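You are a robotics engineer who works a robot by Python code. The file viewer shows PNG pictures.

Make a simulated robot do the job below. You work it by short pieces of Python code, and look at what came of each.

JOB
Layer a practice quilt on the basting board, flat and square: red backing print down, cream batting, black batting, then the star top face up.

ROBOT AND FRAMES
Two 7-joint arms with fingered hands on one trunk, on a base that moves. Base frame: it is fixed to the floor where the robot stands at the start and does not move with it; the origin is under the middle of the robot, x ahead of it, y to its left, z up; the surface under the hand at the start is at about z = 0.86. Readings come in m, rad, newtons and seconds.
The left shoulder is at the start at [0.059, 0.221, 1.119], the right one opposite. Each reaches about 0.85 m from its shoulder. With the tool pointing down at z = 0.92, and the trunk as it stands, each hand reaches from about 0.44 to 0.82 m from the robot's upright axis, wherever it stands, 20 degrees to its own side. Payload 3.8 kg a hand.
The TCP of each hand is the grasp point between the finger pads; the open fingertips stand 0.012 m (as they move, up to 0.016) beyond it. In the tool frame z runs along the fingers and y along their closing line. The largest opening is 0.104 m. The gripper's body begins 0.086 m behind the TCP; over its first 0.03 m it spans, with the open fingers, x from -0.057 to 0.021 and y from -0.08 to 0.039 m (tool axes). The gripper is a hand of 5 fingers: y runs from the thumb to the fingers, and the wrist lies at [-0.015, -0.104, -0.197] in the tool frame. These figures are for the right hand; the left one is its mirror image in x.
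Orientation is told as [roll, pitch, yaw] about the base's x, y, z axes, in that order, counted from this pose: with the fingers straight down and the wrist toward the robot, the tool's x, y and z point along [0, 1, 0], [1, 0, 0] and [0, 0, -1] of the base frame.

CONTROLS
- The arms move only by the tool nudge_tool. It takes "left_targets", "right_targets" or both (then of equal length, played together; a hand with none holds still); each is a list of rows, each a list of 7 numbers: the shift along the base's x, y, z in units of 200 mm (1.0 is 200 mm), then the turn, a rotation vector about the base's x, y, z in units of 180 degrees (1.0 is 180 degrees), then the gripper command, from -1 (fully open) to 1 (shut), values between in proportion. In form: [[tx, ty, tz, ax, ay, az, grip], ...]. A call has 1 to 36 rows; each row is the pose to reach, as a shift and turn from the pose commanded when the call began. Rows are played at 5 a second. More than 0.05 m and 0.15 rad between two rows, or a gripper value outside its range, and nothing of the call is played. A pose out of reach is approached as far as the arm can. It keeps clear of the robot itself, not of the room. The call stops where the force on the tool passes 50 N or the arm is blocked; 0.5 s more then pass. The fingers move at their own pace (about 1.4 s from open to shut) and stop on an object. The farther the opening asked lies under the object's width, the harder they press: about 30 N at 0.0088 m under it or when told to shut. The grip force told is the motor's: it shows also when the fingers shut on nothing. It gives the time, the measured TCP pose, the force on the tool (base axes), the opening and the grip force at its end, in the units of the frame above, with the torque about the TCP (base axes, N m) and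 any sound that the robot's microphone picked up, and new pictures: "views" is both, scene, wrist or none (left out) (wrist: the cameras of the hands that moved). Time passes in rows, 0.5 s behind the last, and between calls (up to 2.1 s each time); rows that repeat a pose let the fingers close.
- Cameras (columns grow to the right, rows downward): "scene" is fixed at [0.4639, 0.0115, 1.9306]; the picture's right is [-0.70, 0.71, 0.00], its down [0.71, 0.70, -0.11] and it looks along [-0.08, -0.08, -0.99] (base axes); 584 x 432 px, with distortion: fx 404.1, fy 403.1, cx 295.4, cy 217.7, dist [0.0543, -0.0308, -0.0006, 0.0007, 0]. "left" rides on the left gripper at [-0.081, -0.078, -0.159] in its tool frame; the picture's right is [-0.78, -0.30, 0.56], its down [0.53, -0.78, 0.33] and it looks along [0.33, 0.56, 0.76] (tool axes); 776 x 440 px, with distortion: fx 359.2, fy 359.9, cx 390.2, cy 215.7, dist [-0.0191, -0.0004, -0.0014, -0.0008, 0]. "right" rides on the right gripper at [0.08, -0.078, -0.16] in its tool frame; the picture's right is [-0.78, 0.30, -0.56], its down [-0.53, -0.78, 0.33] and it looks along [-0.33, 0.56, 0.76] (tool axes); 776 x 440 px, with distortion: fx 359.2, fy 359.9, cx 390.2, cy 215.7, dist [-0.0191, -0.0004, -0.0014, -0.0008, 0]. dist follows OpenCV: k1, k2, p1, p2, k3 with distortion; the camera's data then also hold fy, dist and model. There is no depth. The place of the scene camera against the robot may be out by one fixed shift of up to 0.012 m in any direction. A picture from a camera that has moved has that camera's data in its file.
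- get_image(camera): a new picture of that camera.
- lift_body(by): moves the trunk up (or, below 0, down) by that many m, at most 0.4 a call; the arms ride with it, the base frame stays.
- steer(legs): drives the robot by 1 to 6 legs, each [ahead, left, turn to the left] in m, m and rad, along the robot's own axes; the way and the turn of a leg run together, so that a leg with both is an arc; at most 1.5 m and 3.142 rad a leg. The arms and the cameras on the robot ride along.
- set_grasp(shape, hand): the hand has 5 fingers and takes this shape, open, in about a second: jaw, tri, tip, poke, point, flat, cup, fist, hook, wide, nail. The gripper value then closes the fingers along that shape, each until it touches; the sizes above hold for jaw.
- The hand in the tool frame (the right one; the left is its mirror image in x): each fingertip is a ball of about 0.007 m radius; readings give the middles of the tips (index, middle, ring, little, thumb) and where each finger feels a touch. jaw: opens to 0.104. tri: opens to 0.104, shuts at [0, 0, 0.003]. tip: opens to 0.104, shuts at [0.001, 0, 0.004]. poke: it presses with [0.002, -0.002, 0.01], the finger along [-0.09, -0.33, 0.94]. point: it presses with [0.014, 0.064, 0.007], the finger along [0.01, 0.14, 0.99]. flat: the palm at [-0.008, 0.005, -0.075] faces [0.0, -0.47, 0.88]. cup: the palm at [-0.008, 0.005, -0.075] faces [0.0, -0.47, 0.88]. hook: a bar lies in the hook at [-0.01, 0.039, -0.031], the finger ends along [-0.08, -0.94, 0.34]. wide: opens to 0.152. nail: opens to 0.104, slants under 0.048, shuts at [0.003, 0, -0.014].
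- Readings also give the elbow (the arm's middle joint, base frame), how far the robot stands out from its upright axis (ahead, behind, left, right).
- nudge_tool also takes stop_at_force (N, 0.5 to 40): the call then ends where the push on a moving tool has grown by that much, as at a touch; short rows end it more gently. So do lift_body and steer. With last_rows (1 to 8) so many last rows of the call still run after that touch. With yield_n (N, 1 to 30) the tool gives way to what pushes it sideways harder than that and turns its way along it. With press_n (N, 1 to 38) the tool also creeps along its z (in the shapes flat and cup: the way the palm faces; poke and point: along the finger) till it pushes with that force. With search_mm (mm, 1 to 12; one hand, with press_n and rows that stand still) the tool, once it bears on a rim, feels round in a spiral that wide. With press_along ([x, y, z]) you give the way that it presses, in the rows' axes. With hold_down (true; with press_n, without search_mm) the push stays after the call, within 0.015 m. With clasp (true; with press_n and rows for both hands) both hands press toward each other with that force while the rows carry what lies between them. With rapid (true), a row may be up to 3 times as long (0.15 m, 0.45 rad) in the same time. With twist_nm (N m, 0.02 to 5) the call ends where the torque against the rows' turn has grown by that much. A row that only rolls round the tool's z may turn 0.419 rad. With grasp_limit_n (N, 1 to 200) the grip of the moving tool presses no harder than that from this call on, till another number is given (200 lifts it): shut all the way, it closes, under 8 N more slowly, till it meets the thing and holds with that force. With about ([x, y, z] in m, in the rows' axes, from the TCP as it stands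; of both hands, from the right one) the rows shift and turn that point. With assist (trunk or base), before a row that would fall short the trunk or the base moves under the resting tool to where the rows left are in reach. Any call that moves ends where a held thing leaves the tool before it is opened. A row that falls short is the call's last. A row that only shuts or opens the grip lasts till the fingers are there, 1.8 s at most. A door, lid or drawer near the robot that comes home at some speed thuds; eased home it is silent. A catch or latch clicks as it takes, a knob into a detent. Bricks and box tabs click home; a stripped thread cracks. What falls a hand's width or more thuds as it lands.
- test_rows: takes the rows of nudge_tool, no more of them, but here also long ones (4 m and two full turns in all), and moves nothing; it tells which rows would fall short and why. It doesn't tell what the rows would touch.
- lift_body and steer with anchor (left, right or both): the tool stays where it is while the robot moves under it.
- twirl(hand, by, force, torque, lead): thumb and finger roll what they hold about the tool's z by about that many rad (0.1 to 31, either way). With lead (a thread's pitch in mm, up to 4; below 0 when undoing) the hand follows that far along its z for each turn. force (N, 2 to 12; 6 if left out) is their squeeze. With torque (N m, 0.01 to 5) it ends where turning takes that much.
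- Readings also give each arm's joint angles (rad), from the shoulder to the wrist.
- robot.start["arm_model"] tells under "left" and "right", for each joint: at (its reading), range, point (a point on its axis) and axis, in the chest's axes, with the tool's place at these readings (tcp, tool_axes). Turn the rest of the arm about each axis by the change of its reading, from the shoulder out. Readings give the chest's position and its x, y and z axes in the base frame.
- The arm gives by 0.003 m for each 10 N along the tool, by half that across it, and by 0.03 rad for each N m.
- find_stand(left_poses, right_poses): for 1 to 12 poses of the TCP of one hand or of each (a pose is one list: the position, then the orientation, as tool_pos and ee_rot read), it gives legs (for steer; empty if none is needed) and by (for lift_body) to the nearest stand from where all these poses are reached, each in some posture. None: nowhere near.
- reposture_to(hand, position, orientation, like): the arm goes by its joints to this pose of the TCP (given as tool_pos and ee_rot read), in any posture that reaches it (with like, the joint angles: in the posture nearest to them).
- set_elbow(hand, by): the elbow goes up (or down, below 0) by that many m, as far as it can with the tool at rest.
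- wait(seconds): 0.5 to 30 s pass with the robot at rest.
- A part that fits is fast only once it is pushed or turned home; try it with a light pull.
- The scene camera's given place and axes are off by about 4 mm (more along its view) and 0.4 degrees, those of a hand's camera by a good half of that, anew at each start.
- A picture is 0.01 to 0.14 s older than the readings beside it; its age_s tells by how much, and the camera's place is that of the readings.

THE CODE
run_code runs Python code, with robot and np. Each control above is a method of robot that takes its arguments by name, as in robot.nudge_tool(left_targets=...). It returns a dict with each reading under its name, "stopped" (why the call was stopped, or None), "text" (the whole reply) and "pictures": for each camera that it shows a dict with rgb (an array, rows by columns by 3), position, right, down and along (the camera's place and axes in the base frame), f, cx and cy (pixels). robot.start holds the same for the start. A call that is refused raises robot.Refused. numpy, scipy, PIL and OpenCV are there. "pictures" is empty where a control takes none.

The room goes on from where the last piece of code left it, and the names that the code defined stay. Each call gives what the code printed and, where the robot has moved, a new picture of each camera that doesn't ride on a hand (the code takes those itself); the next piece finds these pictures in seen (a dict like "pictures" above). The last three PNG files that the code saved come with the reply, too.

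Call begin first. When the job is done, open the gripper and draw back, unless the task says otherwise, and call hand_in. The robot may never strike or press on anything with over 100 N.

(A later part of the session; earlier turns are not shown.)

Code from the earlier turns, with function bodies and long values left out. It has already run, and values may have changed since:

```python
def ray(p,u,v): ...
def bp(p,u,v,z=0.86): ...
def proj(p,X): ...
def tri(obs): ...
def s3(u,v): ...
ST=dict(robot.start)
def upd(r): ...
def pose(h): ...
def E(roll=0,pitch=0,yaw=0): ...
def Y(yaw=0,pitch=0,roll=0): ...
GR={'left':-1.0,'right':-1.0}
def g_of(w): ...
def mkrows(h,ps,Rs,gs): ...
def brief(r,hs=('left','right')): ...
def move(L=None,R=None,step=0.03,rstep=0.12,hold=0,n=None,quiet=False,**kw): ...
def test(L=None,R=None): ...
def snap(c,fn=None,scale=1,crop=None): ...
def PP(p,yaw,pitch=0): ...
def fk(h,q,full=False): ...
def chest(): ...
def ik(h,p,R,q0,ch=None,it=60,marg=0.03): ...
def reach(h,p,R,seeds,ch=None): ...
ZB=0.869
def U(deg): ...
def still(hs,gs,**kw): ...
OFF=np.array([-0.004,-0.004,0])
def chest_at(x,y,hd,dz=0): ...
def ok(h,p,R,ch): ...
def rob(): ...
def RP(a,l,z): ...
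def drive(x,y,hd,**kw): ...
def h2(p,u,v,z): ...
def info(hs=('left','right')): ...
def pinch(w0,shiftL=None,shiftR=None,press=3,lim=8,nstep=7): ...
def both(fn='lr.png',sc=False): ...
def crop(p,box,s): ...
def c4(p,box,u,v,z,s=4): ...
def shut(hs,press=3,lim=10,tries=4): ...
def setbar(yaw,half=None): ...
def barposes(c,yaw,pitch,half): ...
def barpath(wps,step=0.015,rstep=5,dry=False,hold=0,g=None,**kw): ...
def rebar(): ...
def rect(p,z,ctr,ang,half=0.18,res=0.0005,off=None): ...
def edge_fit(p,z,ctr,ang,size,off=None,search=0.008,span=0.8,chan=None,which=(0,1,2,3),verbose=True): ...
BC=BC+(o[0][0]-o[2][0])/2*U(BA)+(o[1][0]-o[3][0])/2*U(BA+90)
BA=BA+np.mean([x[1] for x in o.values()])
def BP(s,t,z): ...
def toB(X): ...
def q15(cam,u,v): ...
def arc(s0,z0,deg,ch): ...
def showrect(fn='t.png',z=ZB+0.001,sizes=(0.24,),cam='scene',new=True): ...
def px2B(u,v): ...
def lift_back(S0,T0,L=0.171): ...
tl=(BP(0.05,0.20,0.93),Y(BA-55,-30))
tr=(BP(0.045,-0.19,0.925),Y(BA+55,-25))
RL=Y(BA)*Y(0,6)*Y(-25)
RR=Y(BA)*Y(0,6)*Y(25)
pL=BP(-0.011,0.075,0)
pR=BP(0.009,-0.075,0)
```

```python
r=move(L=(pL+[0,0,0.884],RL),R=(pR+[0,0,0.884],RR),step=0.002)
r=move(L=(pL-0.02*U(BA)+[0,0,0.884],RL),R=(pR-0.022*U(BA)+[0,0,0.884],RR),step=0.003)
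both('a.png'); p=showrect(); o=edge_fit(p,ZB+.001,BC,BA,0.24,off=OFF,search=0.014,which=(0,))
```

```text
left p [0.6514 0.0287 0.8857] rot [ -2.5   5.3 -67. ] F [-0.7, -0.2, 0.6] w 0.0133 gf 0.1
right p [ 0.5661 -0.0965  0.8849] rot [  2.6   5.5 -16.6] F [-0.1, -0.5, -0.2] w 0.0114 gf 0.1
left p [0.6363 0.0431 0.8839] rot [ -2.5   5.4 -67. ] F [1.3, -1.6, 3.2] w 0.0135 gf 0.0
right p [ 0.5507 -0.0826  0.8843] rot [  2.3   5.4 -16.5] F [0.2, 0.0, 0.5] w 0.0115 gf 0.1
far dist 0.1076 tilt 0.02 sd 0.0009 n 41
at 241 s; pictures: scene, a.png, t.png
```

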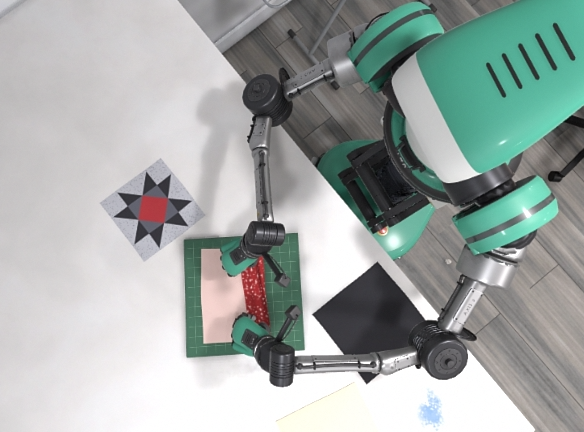

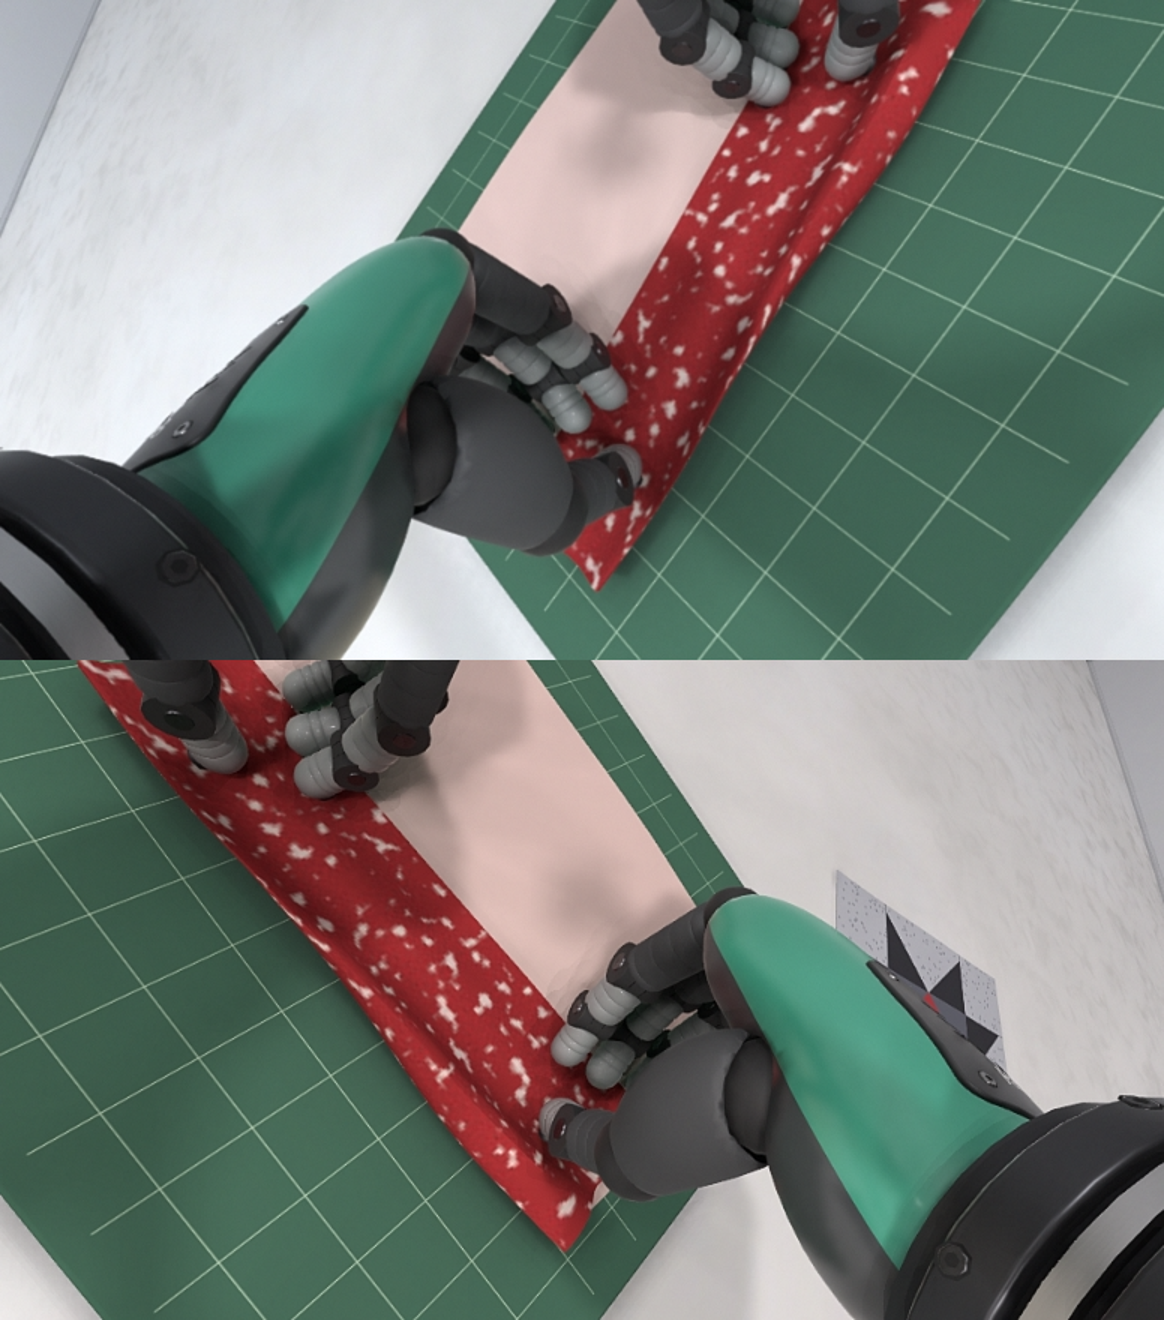

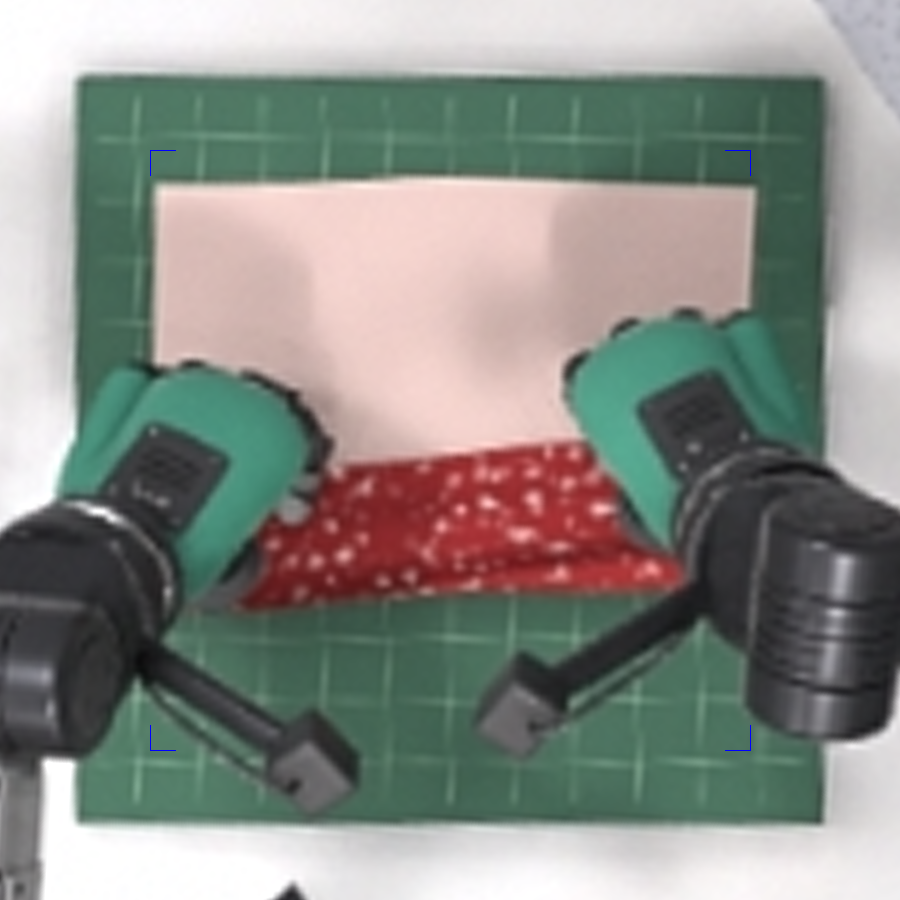

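```python
r=move(L=(pose('left')[0]+[0,0,0.04],None),R=(pose('right')[0]+[0,0,0.04],None),step=0.01)
r=move(L=(BP(-0.12,0.12,0.97),Y(BA-14,-10)),R=(BP(-0.12,-0.12,0.97),Y(BA+14,-10)))
both('a.png'); p=showrect()
```

```text
left p [0.6352 0.0417 0.923 ] rot [ -2.6   5.6 -66.4] F [-0.1, -0.1, 0.2] w 0.0141 gf 0.1
right p [ 0.5499 -0.0826  0.9238] rot [  2.5   5.5 -16.7] F [0.3, 0.8, -0.4] w 0.0115 gf 0.0
left p [0.5998 0.1364 0.9721] rot [ -0.1 -10.3 -55.9] F [-0.1, -0.1, 0.4] w 0.0141 gf 0.1
right p [ 0.4415 -0.0449  0.9711] rot [ -0.1 -10.6 -27.4] F [0.3, 0.9, 0.3] w 0.0115 gf 0.0
at 244 s; pictures: scene, a.png, t.png
```

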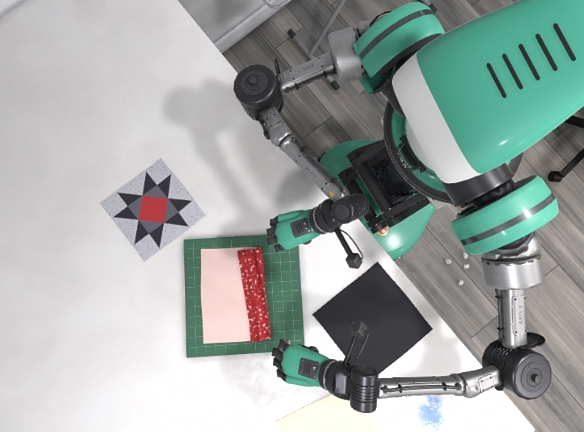

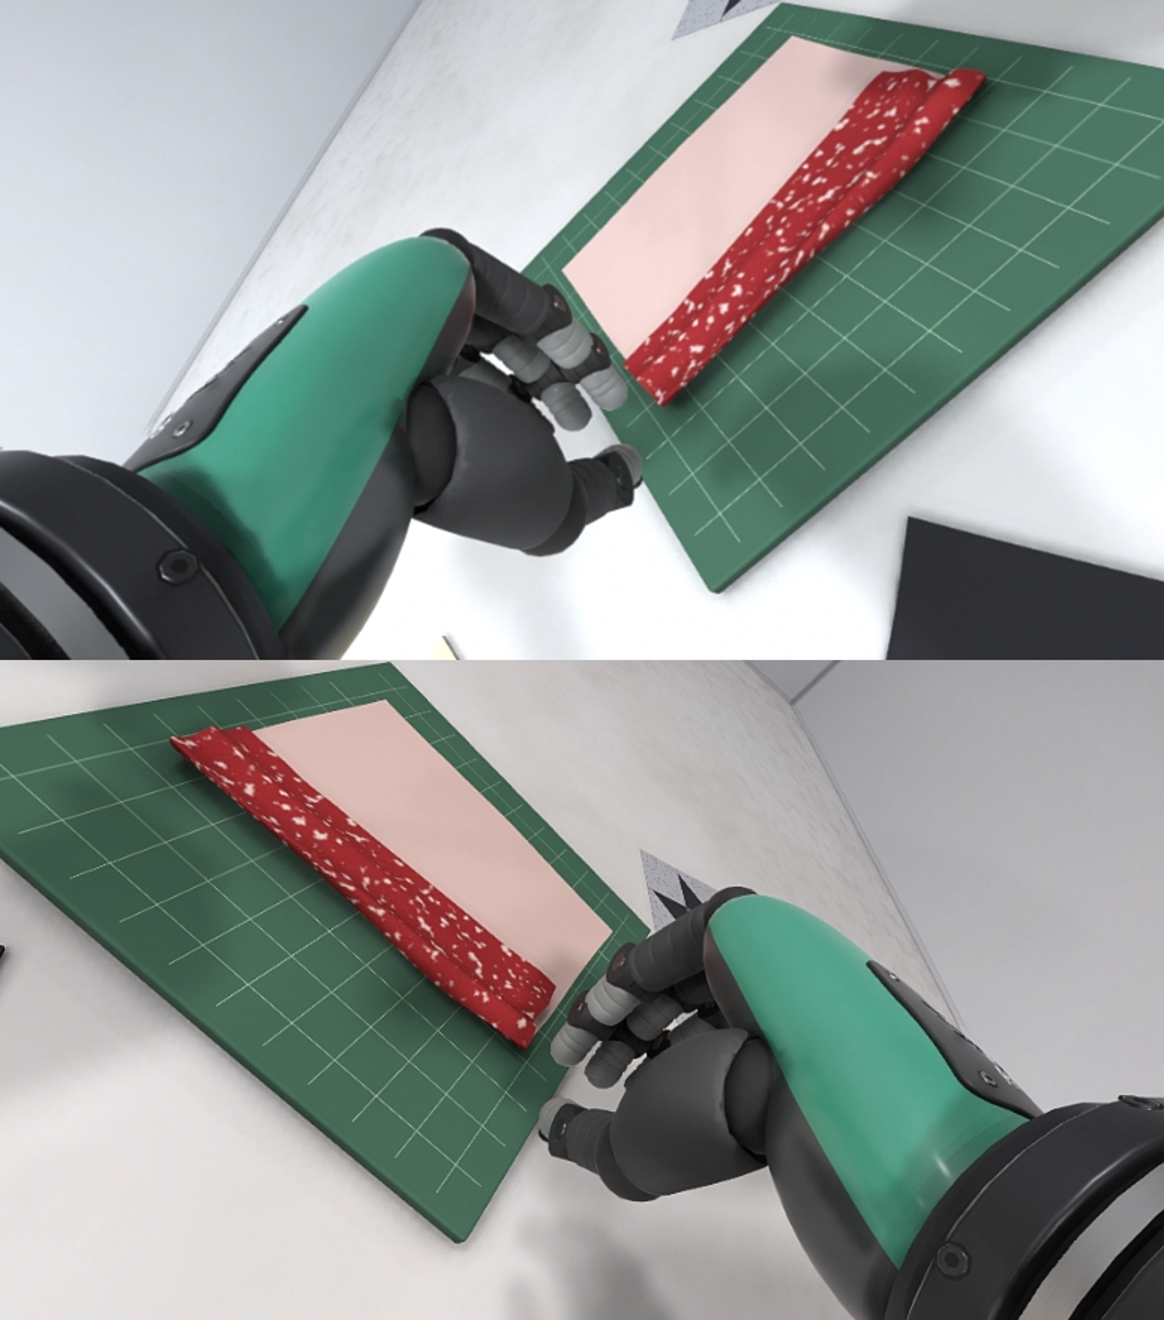

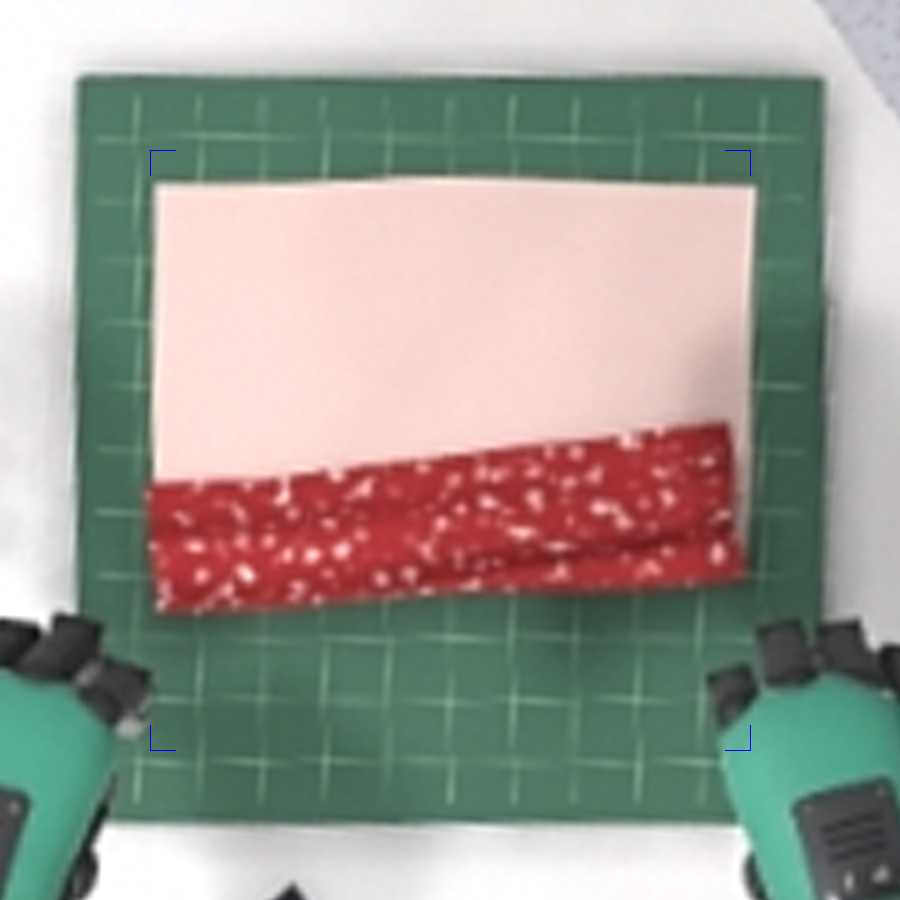

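```python
def rowsto(h,items):
    return mkrows(h,[i[0] for i in items],[i[1] for i in items],[i[2] for i in items])
def spread_pose(h,sf,tf,w,th,z):
    sg=1 if h=='left' else -1
    yaw=BA-sg*th
    return (BP(sf,tf,z)-(w/2+0.0075)*U(yaw),Y(yaw),g_of(w))
SF={'left':0.005,'right':0.026}; TF={'left':0.091,'right':-0.091}
L=spread_pose('left',SF['left'],TF['left'],0.014,13,0.92);R=spread_pose('right',SF['right'],TF['right'],0.014,13,0.92)
r=move(L=L,R=R)
L=spread_pose('left',SF['left'],TF['left'],0.014,13,0.8865);R=spread_pose('right',SF['right'],TF['right'],0.014,13,0.8865)
r=move(L=L,R=R,step=0.008)
both('a.png')
still(['left','right'],[g_of(0.014)]*10,press_n=2.5)
both('b.png')
```

```text
left p [0.6654 0.0392 0.9185] rot [  0.2   0.4 -54.9] F [-0.8, -0.8, -1.2] w 0.0156 gf 0.0
right p [ 0.5536 -0.1118  0.9186] rot [  0.1   0.3 -28.9] F [0.4, 0.1, -0.3] w 0.0134 gf 0.1
left p [0.6655 0.042  0.8857] rot [  0.2  -0.1 -54.9] F [0.3, -0.1, -0.1] w 0.0156 gf 0.2
right p [ 0.5564 -0.1149  0.8862] rot [  0.1   0.3 -28.9] F [0.8, 0.4, -0.1] w 0.0134 gf 0.0
left p [0.6659 0.0426 0.8832] rot [  0.3  -0.1 -54.9] F [-0.7, 0.4, 4.3] w 0.0127 gf 0.0
right p [ 0.556  -0.1148  0.8832] rot [  0.2   0.3 -28.9] F [0.2, -0.8, 2.3] w 0.015 gf 0.1
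   tips [-0.0066, 0.0135, 0.0038] [0.0005, -0.015, 0.0035] touch None meanF [-0.09, 0.35, 1.73]
   tips [0.006, 0.0131, 0.0037] [-0.0006, -0.0152, 0.0032] touch None meanF [-0.1, 0.06, 1.4]
at 249 s; pictures: scene, a.png, b.png
```

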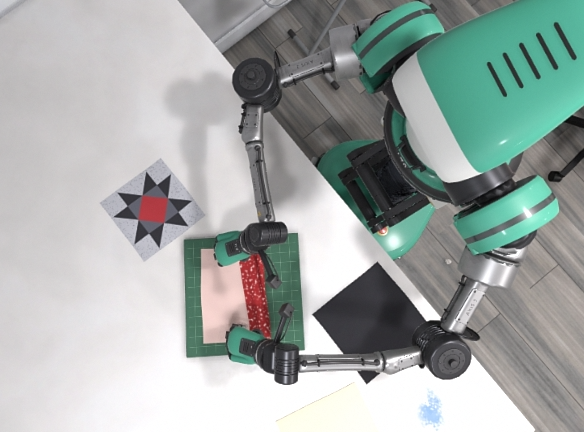

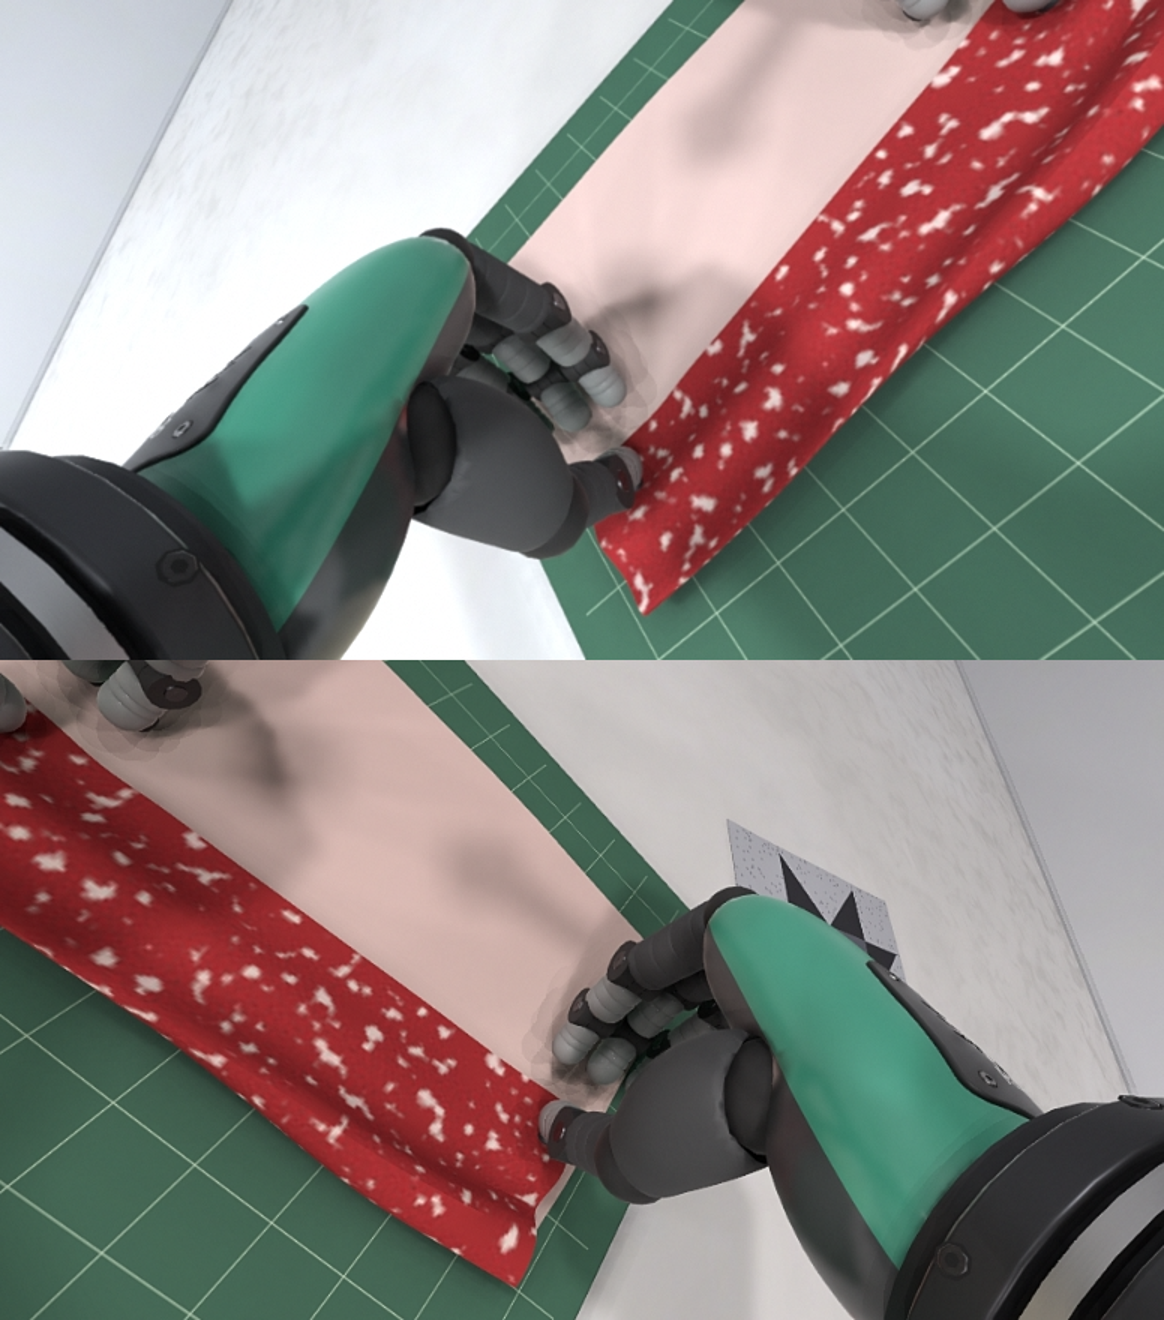

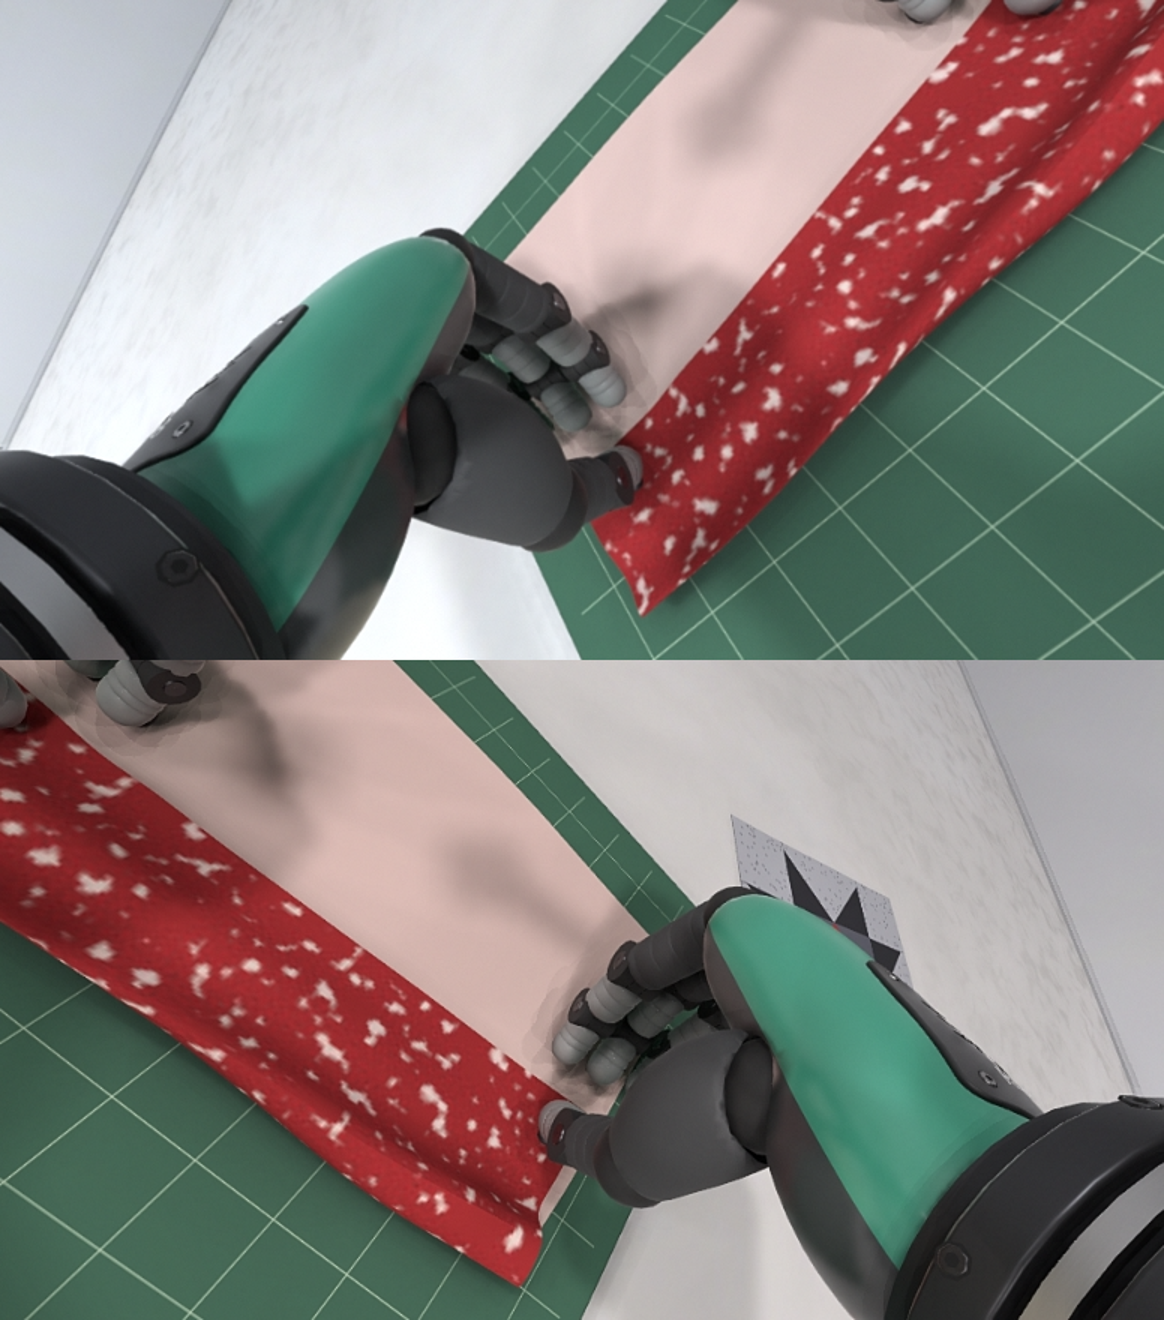

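```python
def spread(w0,w1,th0,th1,ds,press=2.5,n=8):
    a_={}
    for h in('left','right'):
        z=pose(h)[0][2]
        p0=spread_pose(h,SF[h],TF[h],w0,th0,z)
        rows=[]
        for i in range(1,n+1):
            f=i/n
            p=spread_pose(h,SF[h]+ds*f,TF[h],w0+(w1-w0)*f,th0+(th1-th0)*f,z)
            rows.append(list((p[0]-p0[0])/0.2)+list((p[1]*p0[1].inv()).as_rotvec()/np.pi)+[p[2]])
        a_[h+'_targets']=rows; GR[h]=rows[-1][-1]; SF[h]+=ds
    r=upd(robot.nudge_tool(**a_,press_n=press)); brief(r); info(); return r
spread(0.014,0.054,13,10,0.010)
both('b.png'); p=showrect(); o=edge_fit(p,ZB+.001,BC,BA,0.24,off=OFF,search=0.018,which=(0,))
```

```text
left p [0.6603 0.0515 0.8832] rot [ -0.1  -0.1 -52. ] F [-0.2, 0.9, 3.2] w 0.0603 gf 9.8
right p [ 0.5465 -0.1097  0.882 ] rot [  0.1   0.1 -31.8] F [-0.3, 0.6, 3.1] w 0.0561 gf 10.7
left w 0.0603 gf 9.8 idx [-0.0062, 0.0381, 0.004] mid [0.0114, 0.0348, 0.0032] th [0.0002, -0.0392, 0.0032] elb [0.3669, 0.3659, 1.0336]
right w 0.0561 gf 10.7 idx [0.0059, 0.0319, 0.0042] mid [-0.011, 0.033, 0.0038] th [-0.0003, -0.0386, 0.0032] elb [0.244, -0.3281, 1.0702]
far dist 0.1258 tilt -0.67 sd 0.0005 n 16
at 252 s; pictures: scene, b.png, t.png
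```

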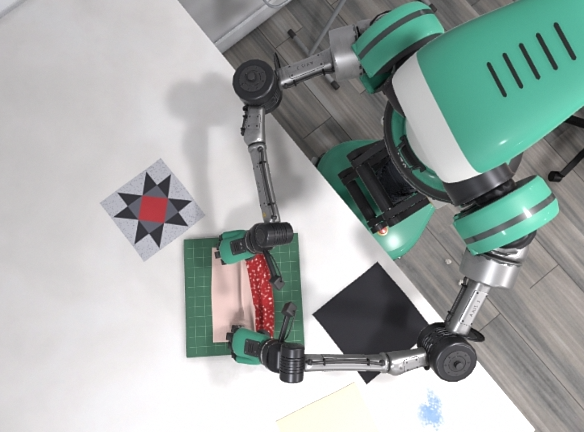

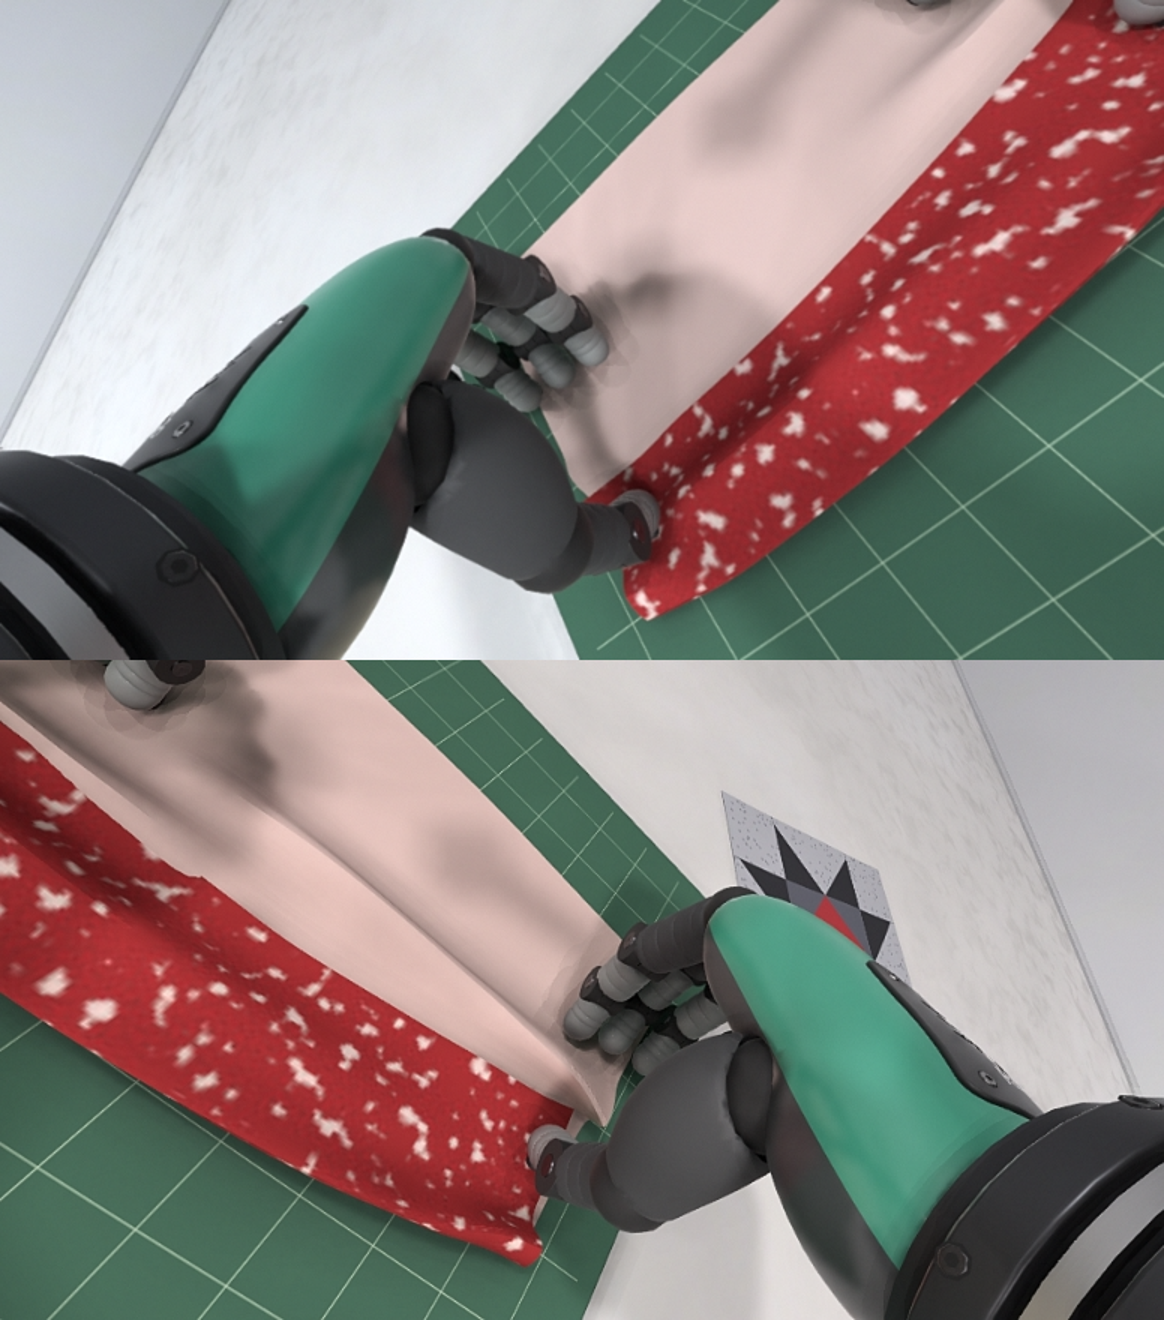

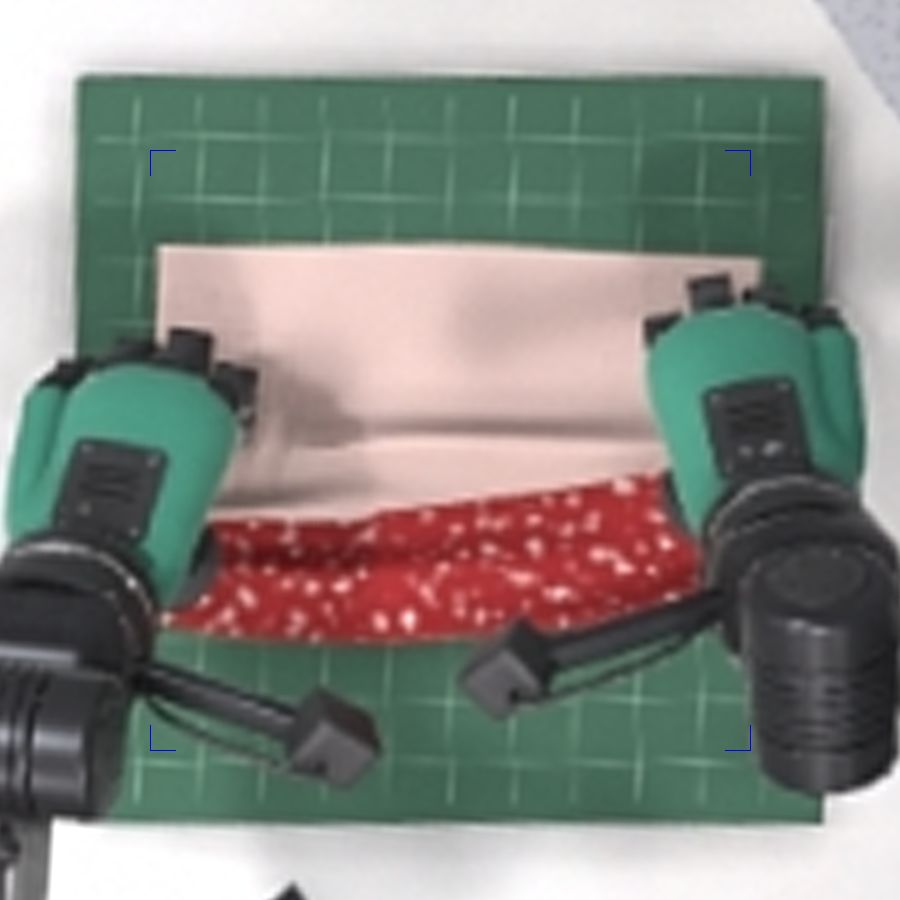

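```python
still(['left','right'],[-1]*6,press_n=2.5)
both('b.png'); p=showrect()
```

```text
left p [0.6604 0.0506 0.8813] rot [  0.   -0.5 -51.6] F [0.1, 0.2, 2.9] w 0.1008 gf 0.0
right p [ 0.5462 -0.1116  0.8826] rot [  0.    0.1 -31.8] F [0.1, 0.0, 1.4] w 0.0979 gf 0.1
   tips [-0.0059, 0.0576, 0.002] [-0.0002, -0.0592, 0.0023] touch None meanF [-0.07, -0.04, 2.38]
   tips [0.0055, 0.0587, 0.0039] [0.0006, -0.0599, 0.0006] touch None meanF [0.1, 0.37, 1.38]
at 260 s; pictures: scene, b.png, t.png
```

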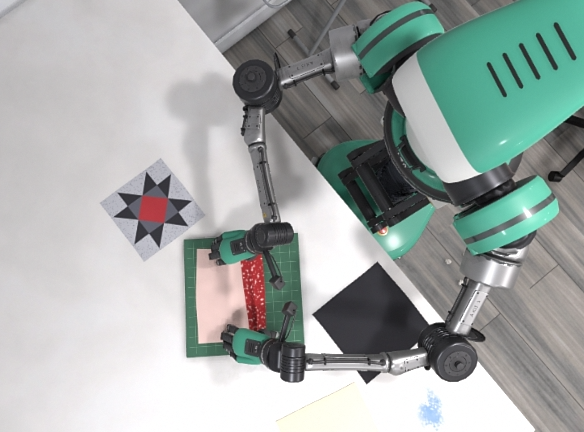

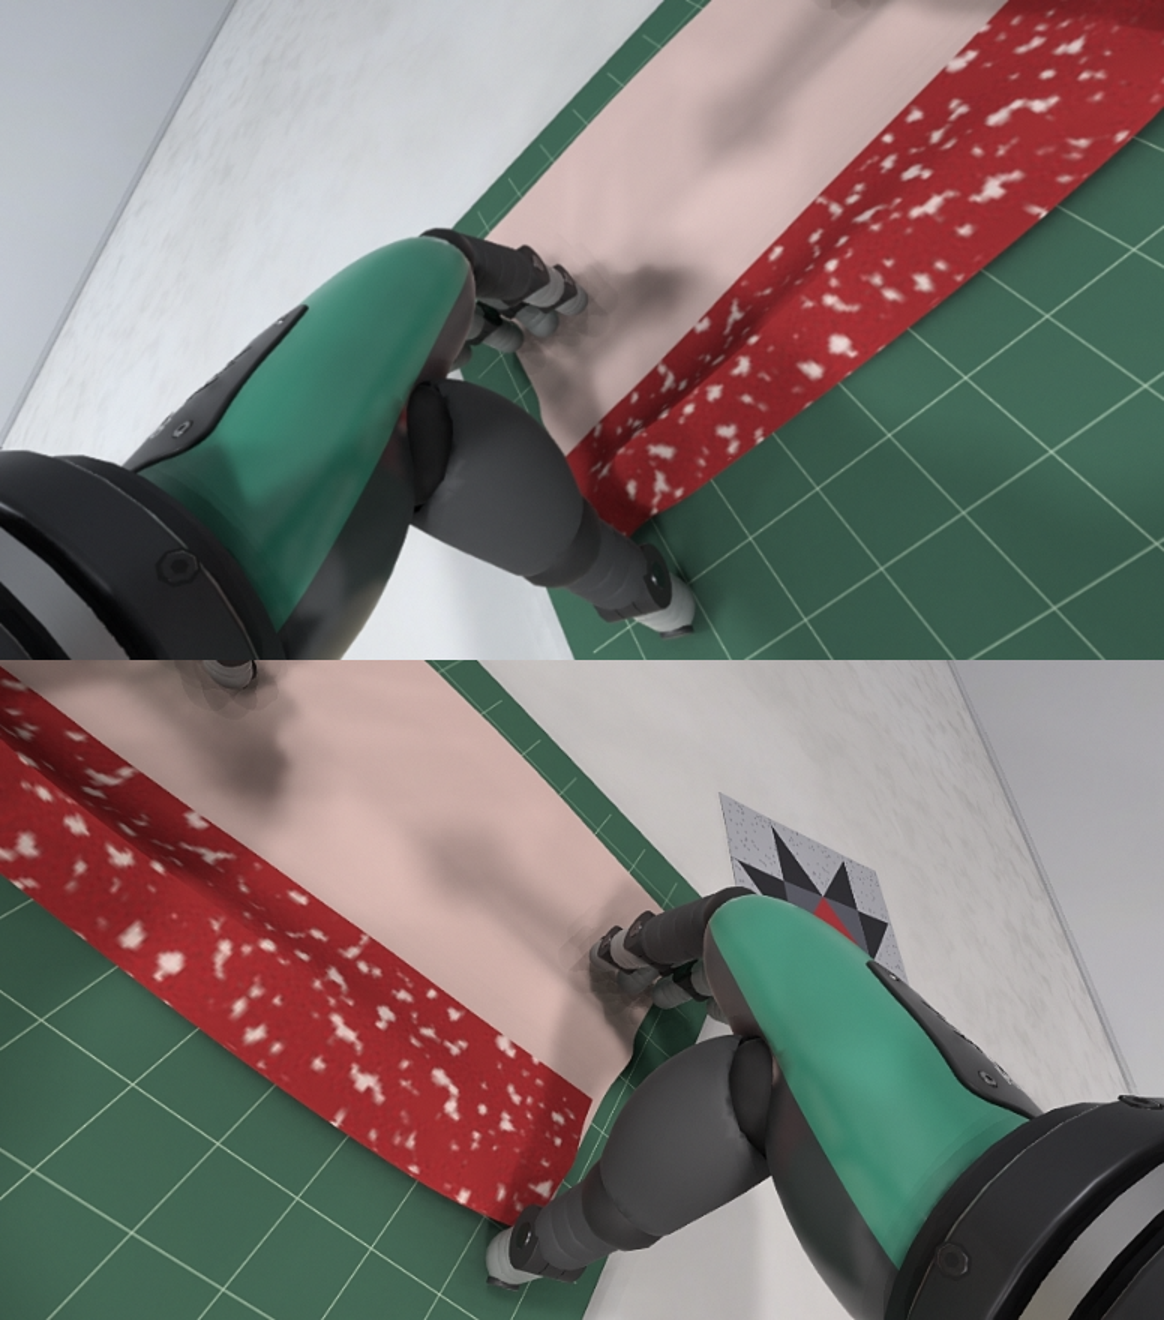

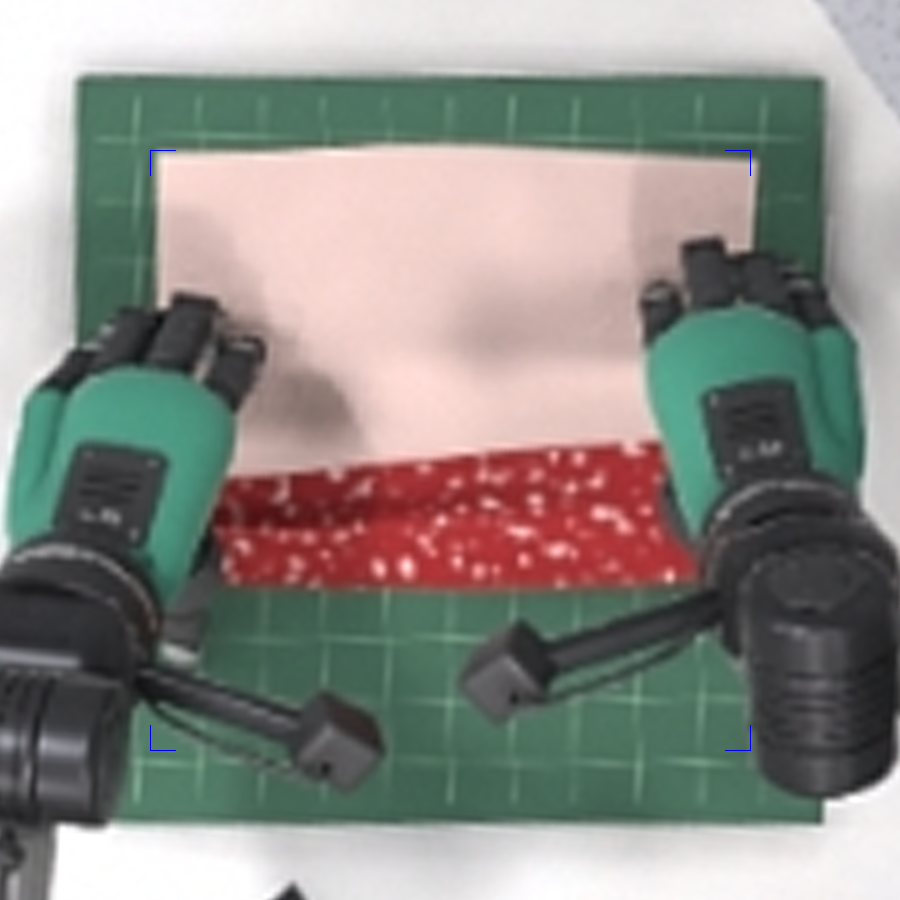

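```python
r=move(L=(pose('left')[0]+[0,0,0.05],None),R=(pose('right')[0]+[0,0,0.05],None),step=0.01)
r=move(L=(BP(-0.12,0.15,0.97),Y(BA-14,-10),g_of(0.03)),R=(BP(0.02,-0.17,0.98),Y(BA+50,-20),g_of(0.03)))
r=move(R=(BP(0.045,-0.17,0.91),Y(BA+55,-30)))
print(ST['right_elbow'])
snap('right','r.png',2);snap('left','l.png',2); showrect()
```

```text
left p [0.66   0.0502 0.931 ] rot [ -0.2  -0.3 -51.7] F [0.0, -0.5, 0.5] w 0.1009 gf 0.1
right p [ 0.5467 -0.1093  0.9317] rot [  0.    0.2 -31.7] F [0.9, 0.4, -1.4] w 0.0978 gf 0.1
left p [0.6195 0.1567 0.9696] rot [ -0.1 -10.  -55.7] F [-0.2, -0.3, 0.1] w 0.0294 gf 0.1
right p [ 0.5111 -0.1763  0.9801] rot [ -0.2 -20.1   8.1] F [0.6, 0.0, 0.1] w 0.0307 gf 0.1
right p [ 0.5299 -0.1903  0.9098] rot [  0.2 -29.9  13.2] F [-0.7, -0.2, 0.0] w 0.0307 gf 0.0
[0.0922, -0.4522, 1.0536]
at 267 s; pictures: scene, r.png, l.png, t.png
```

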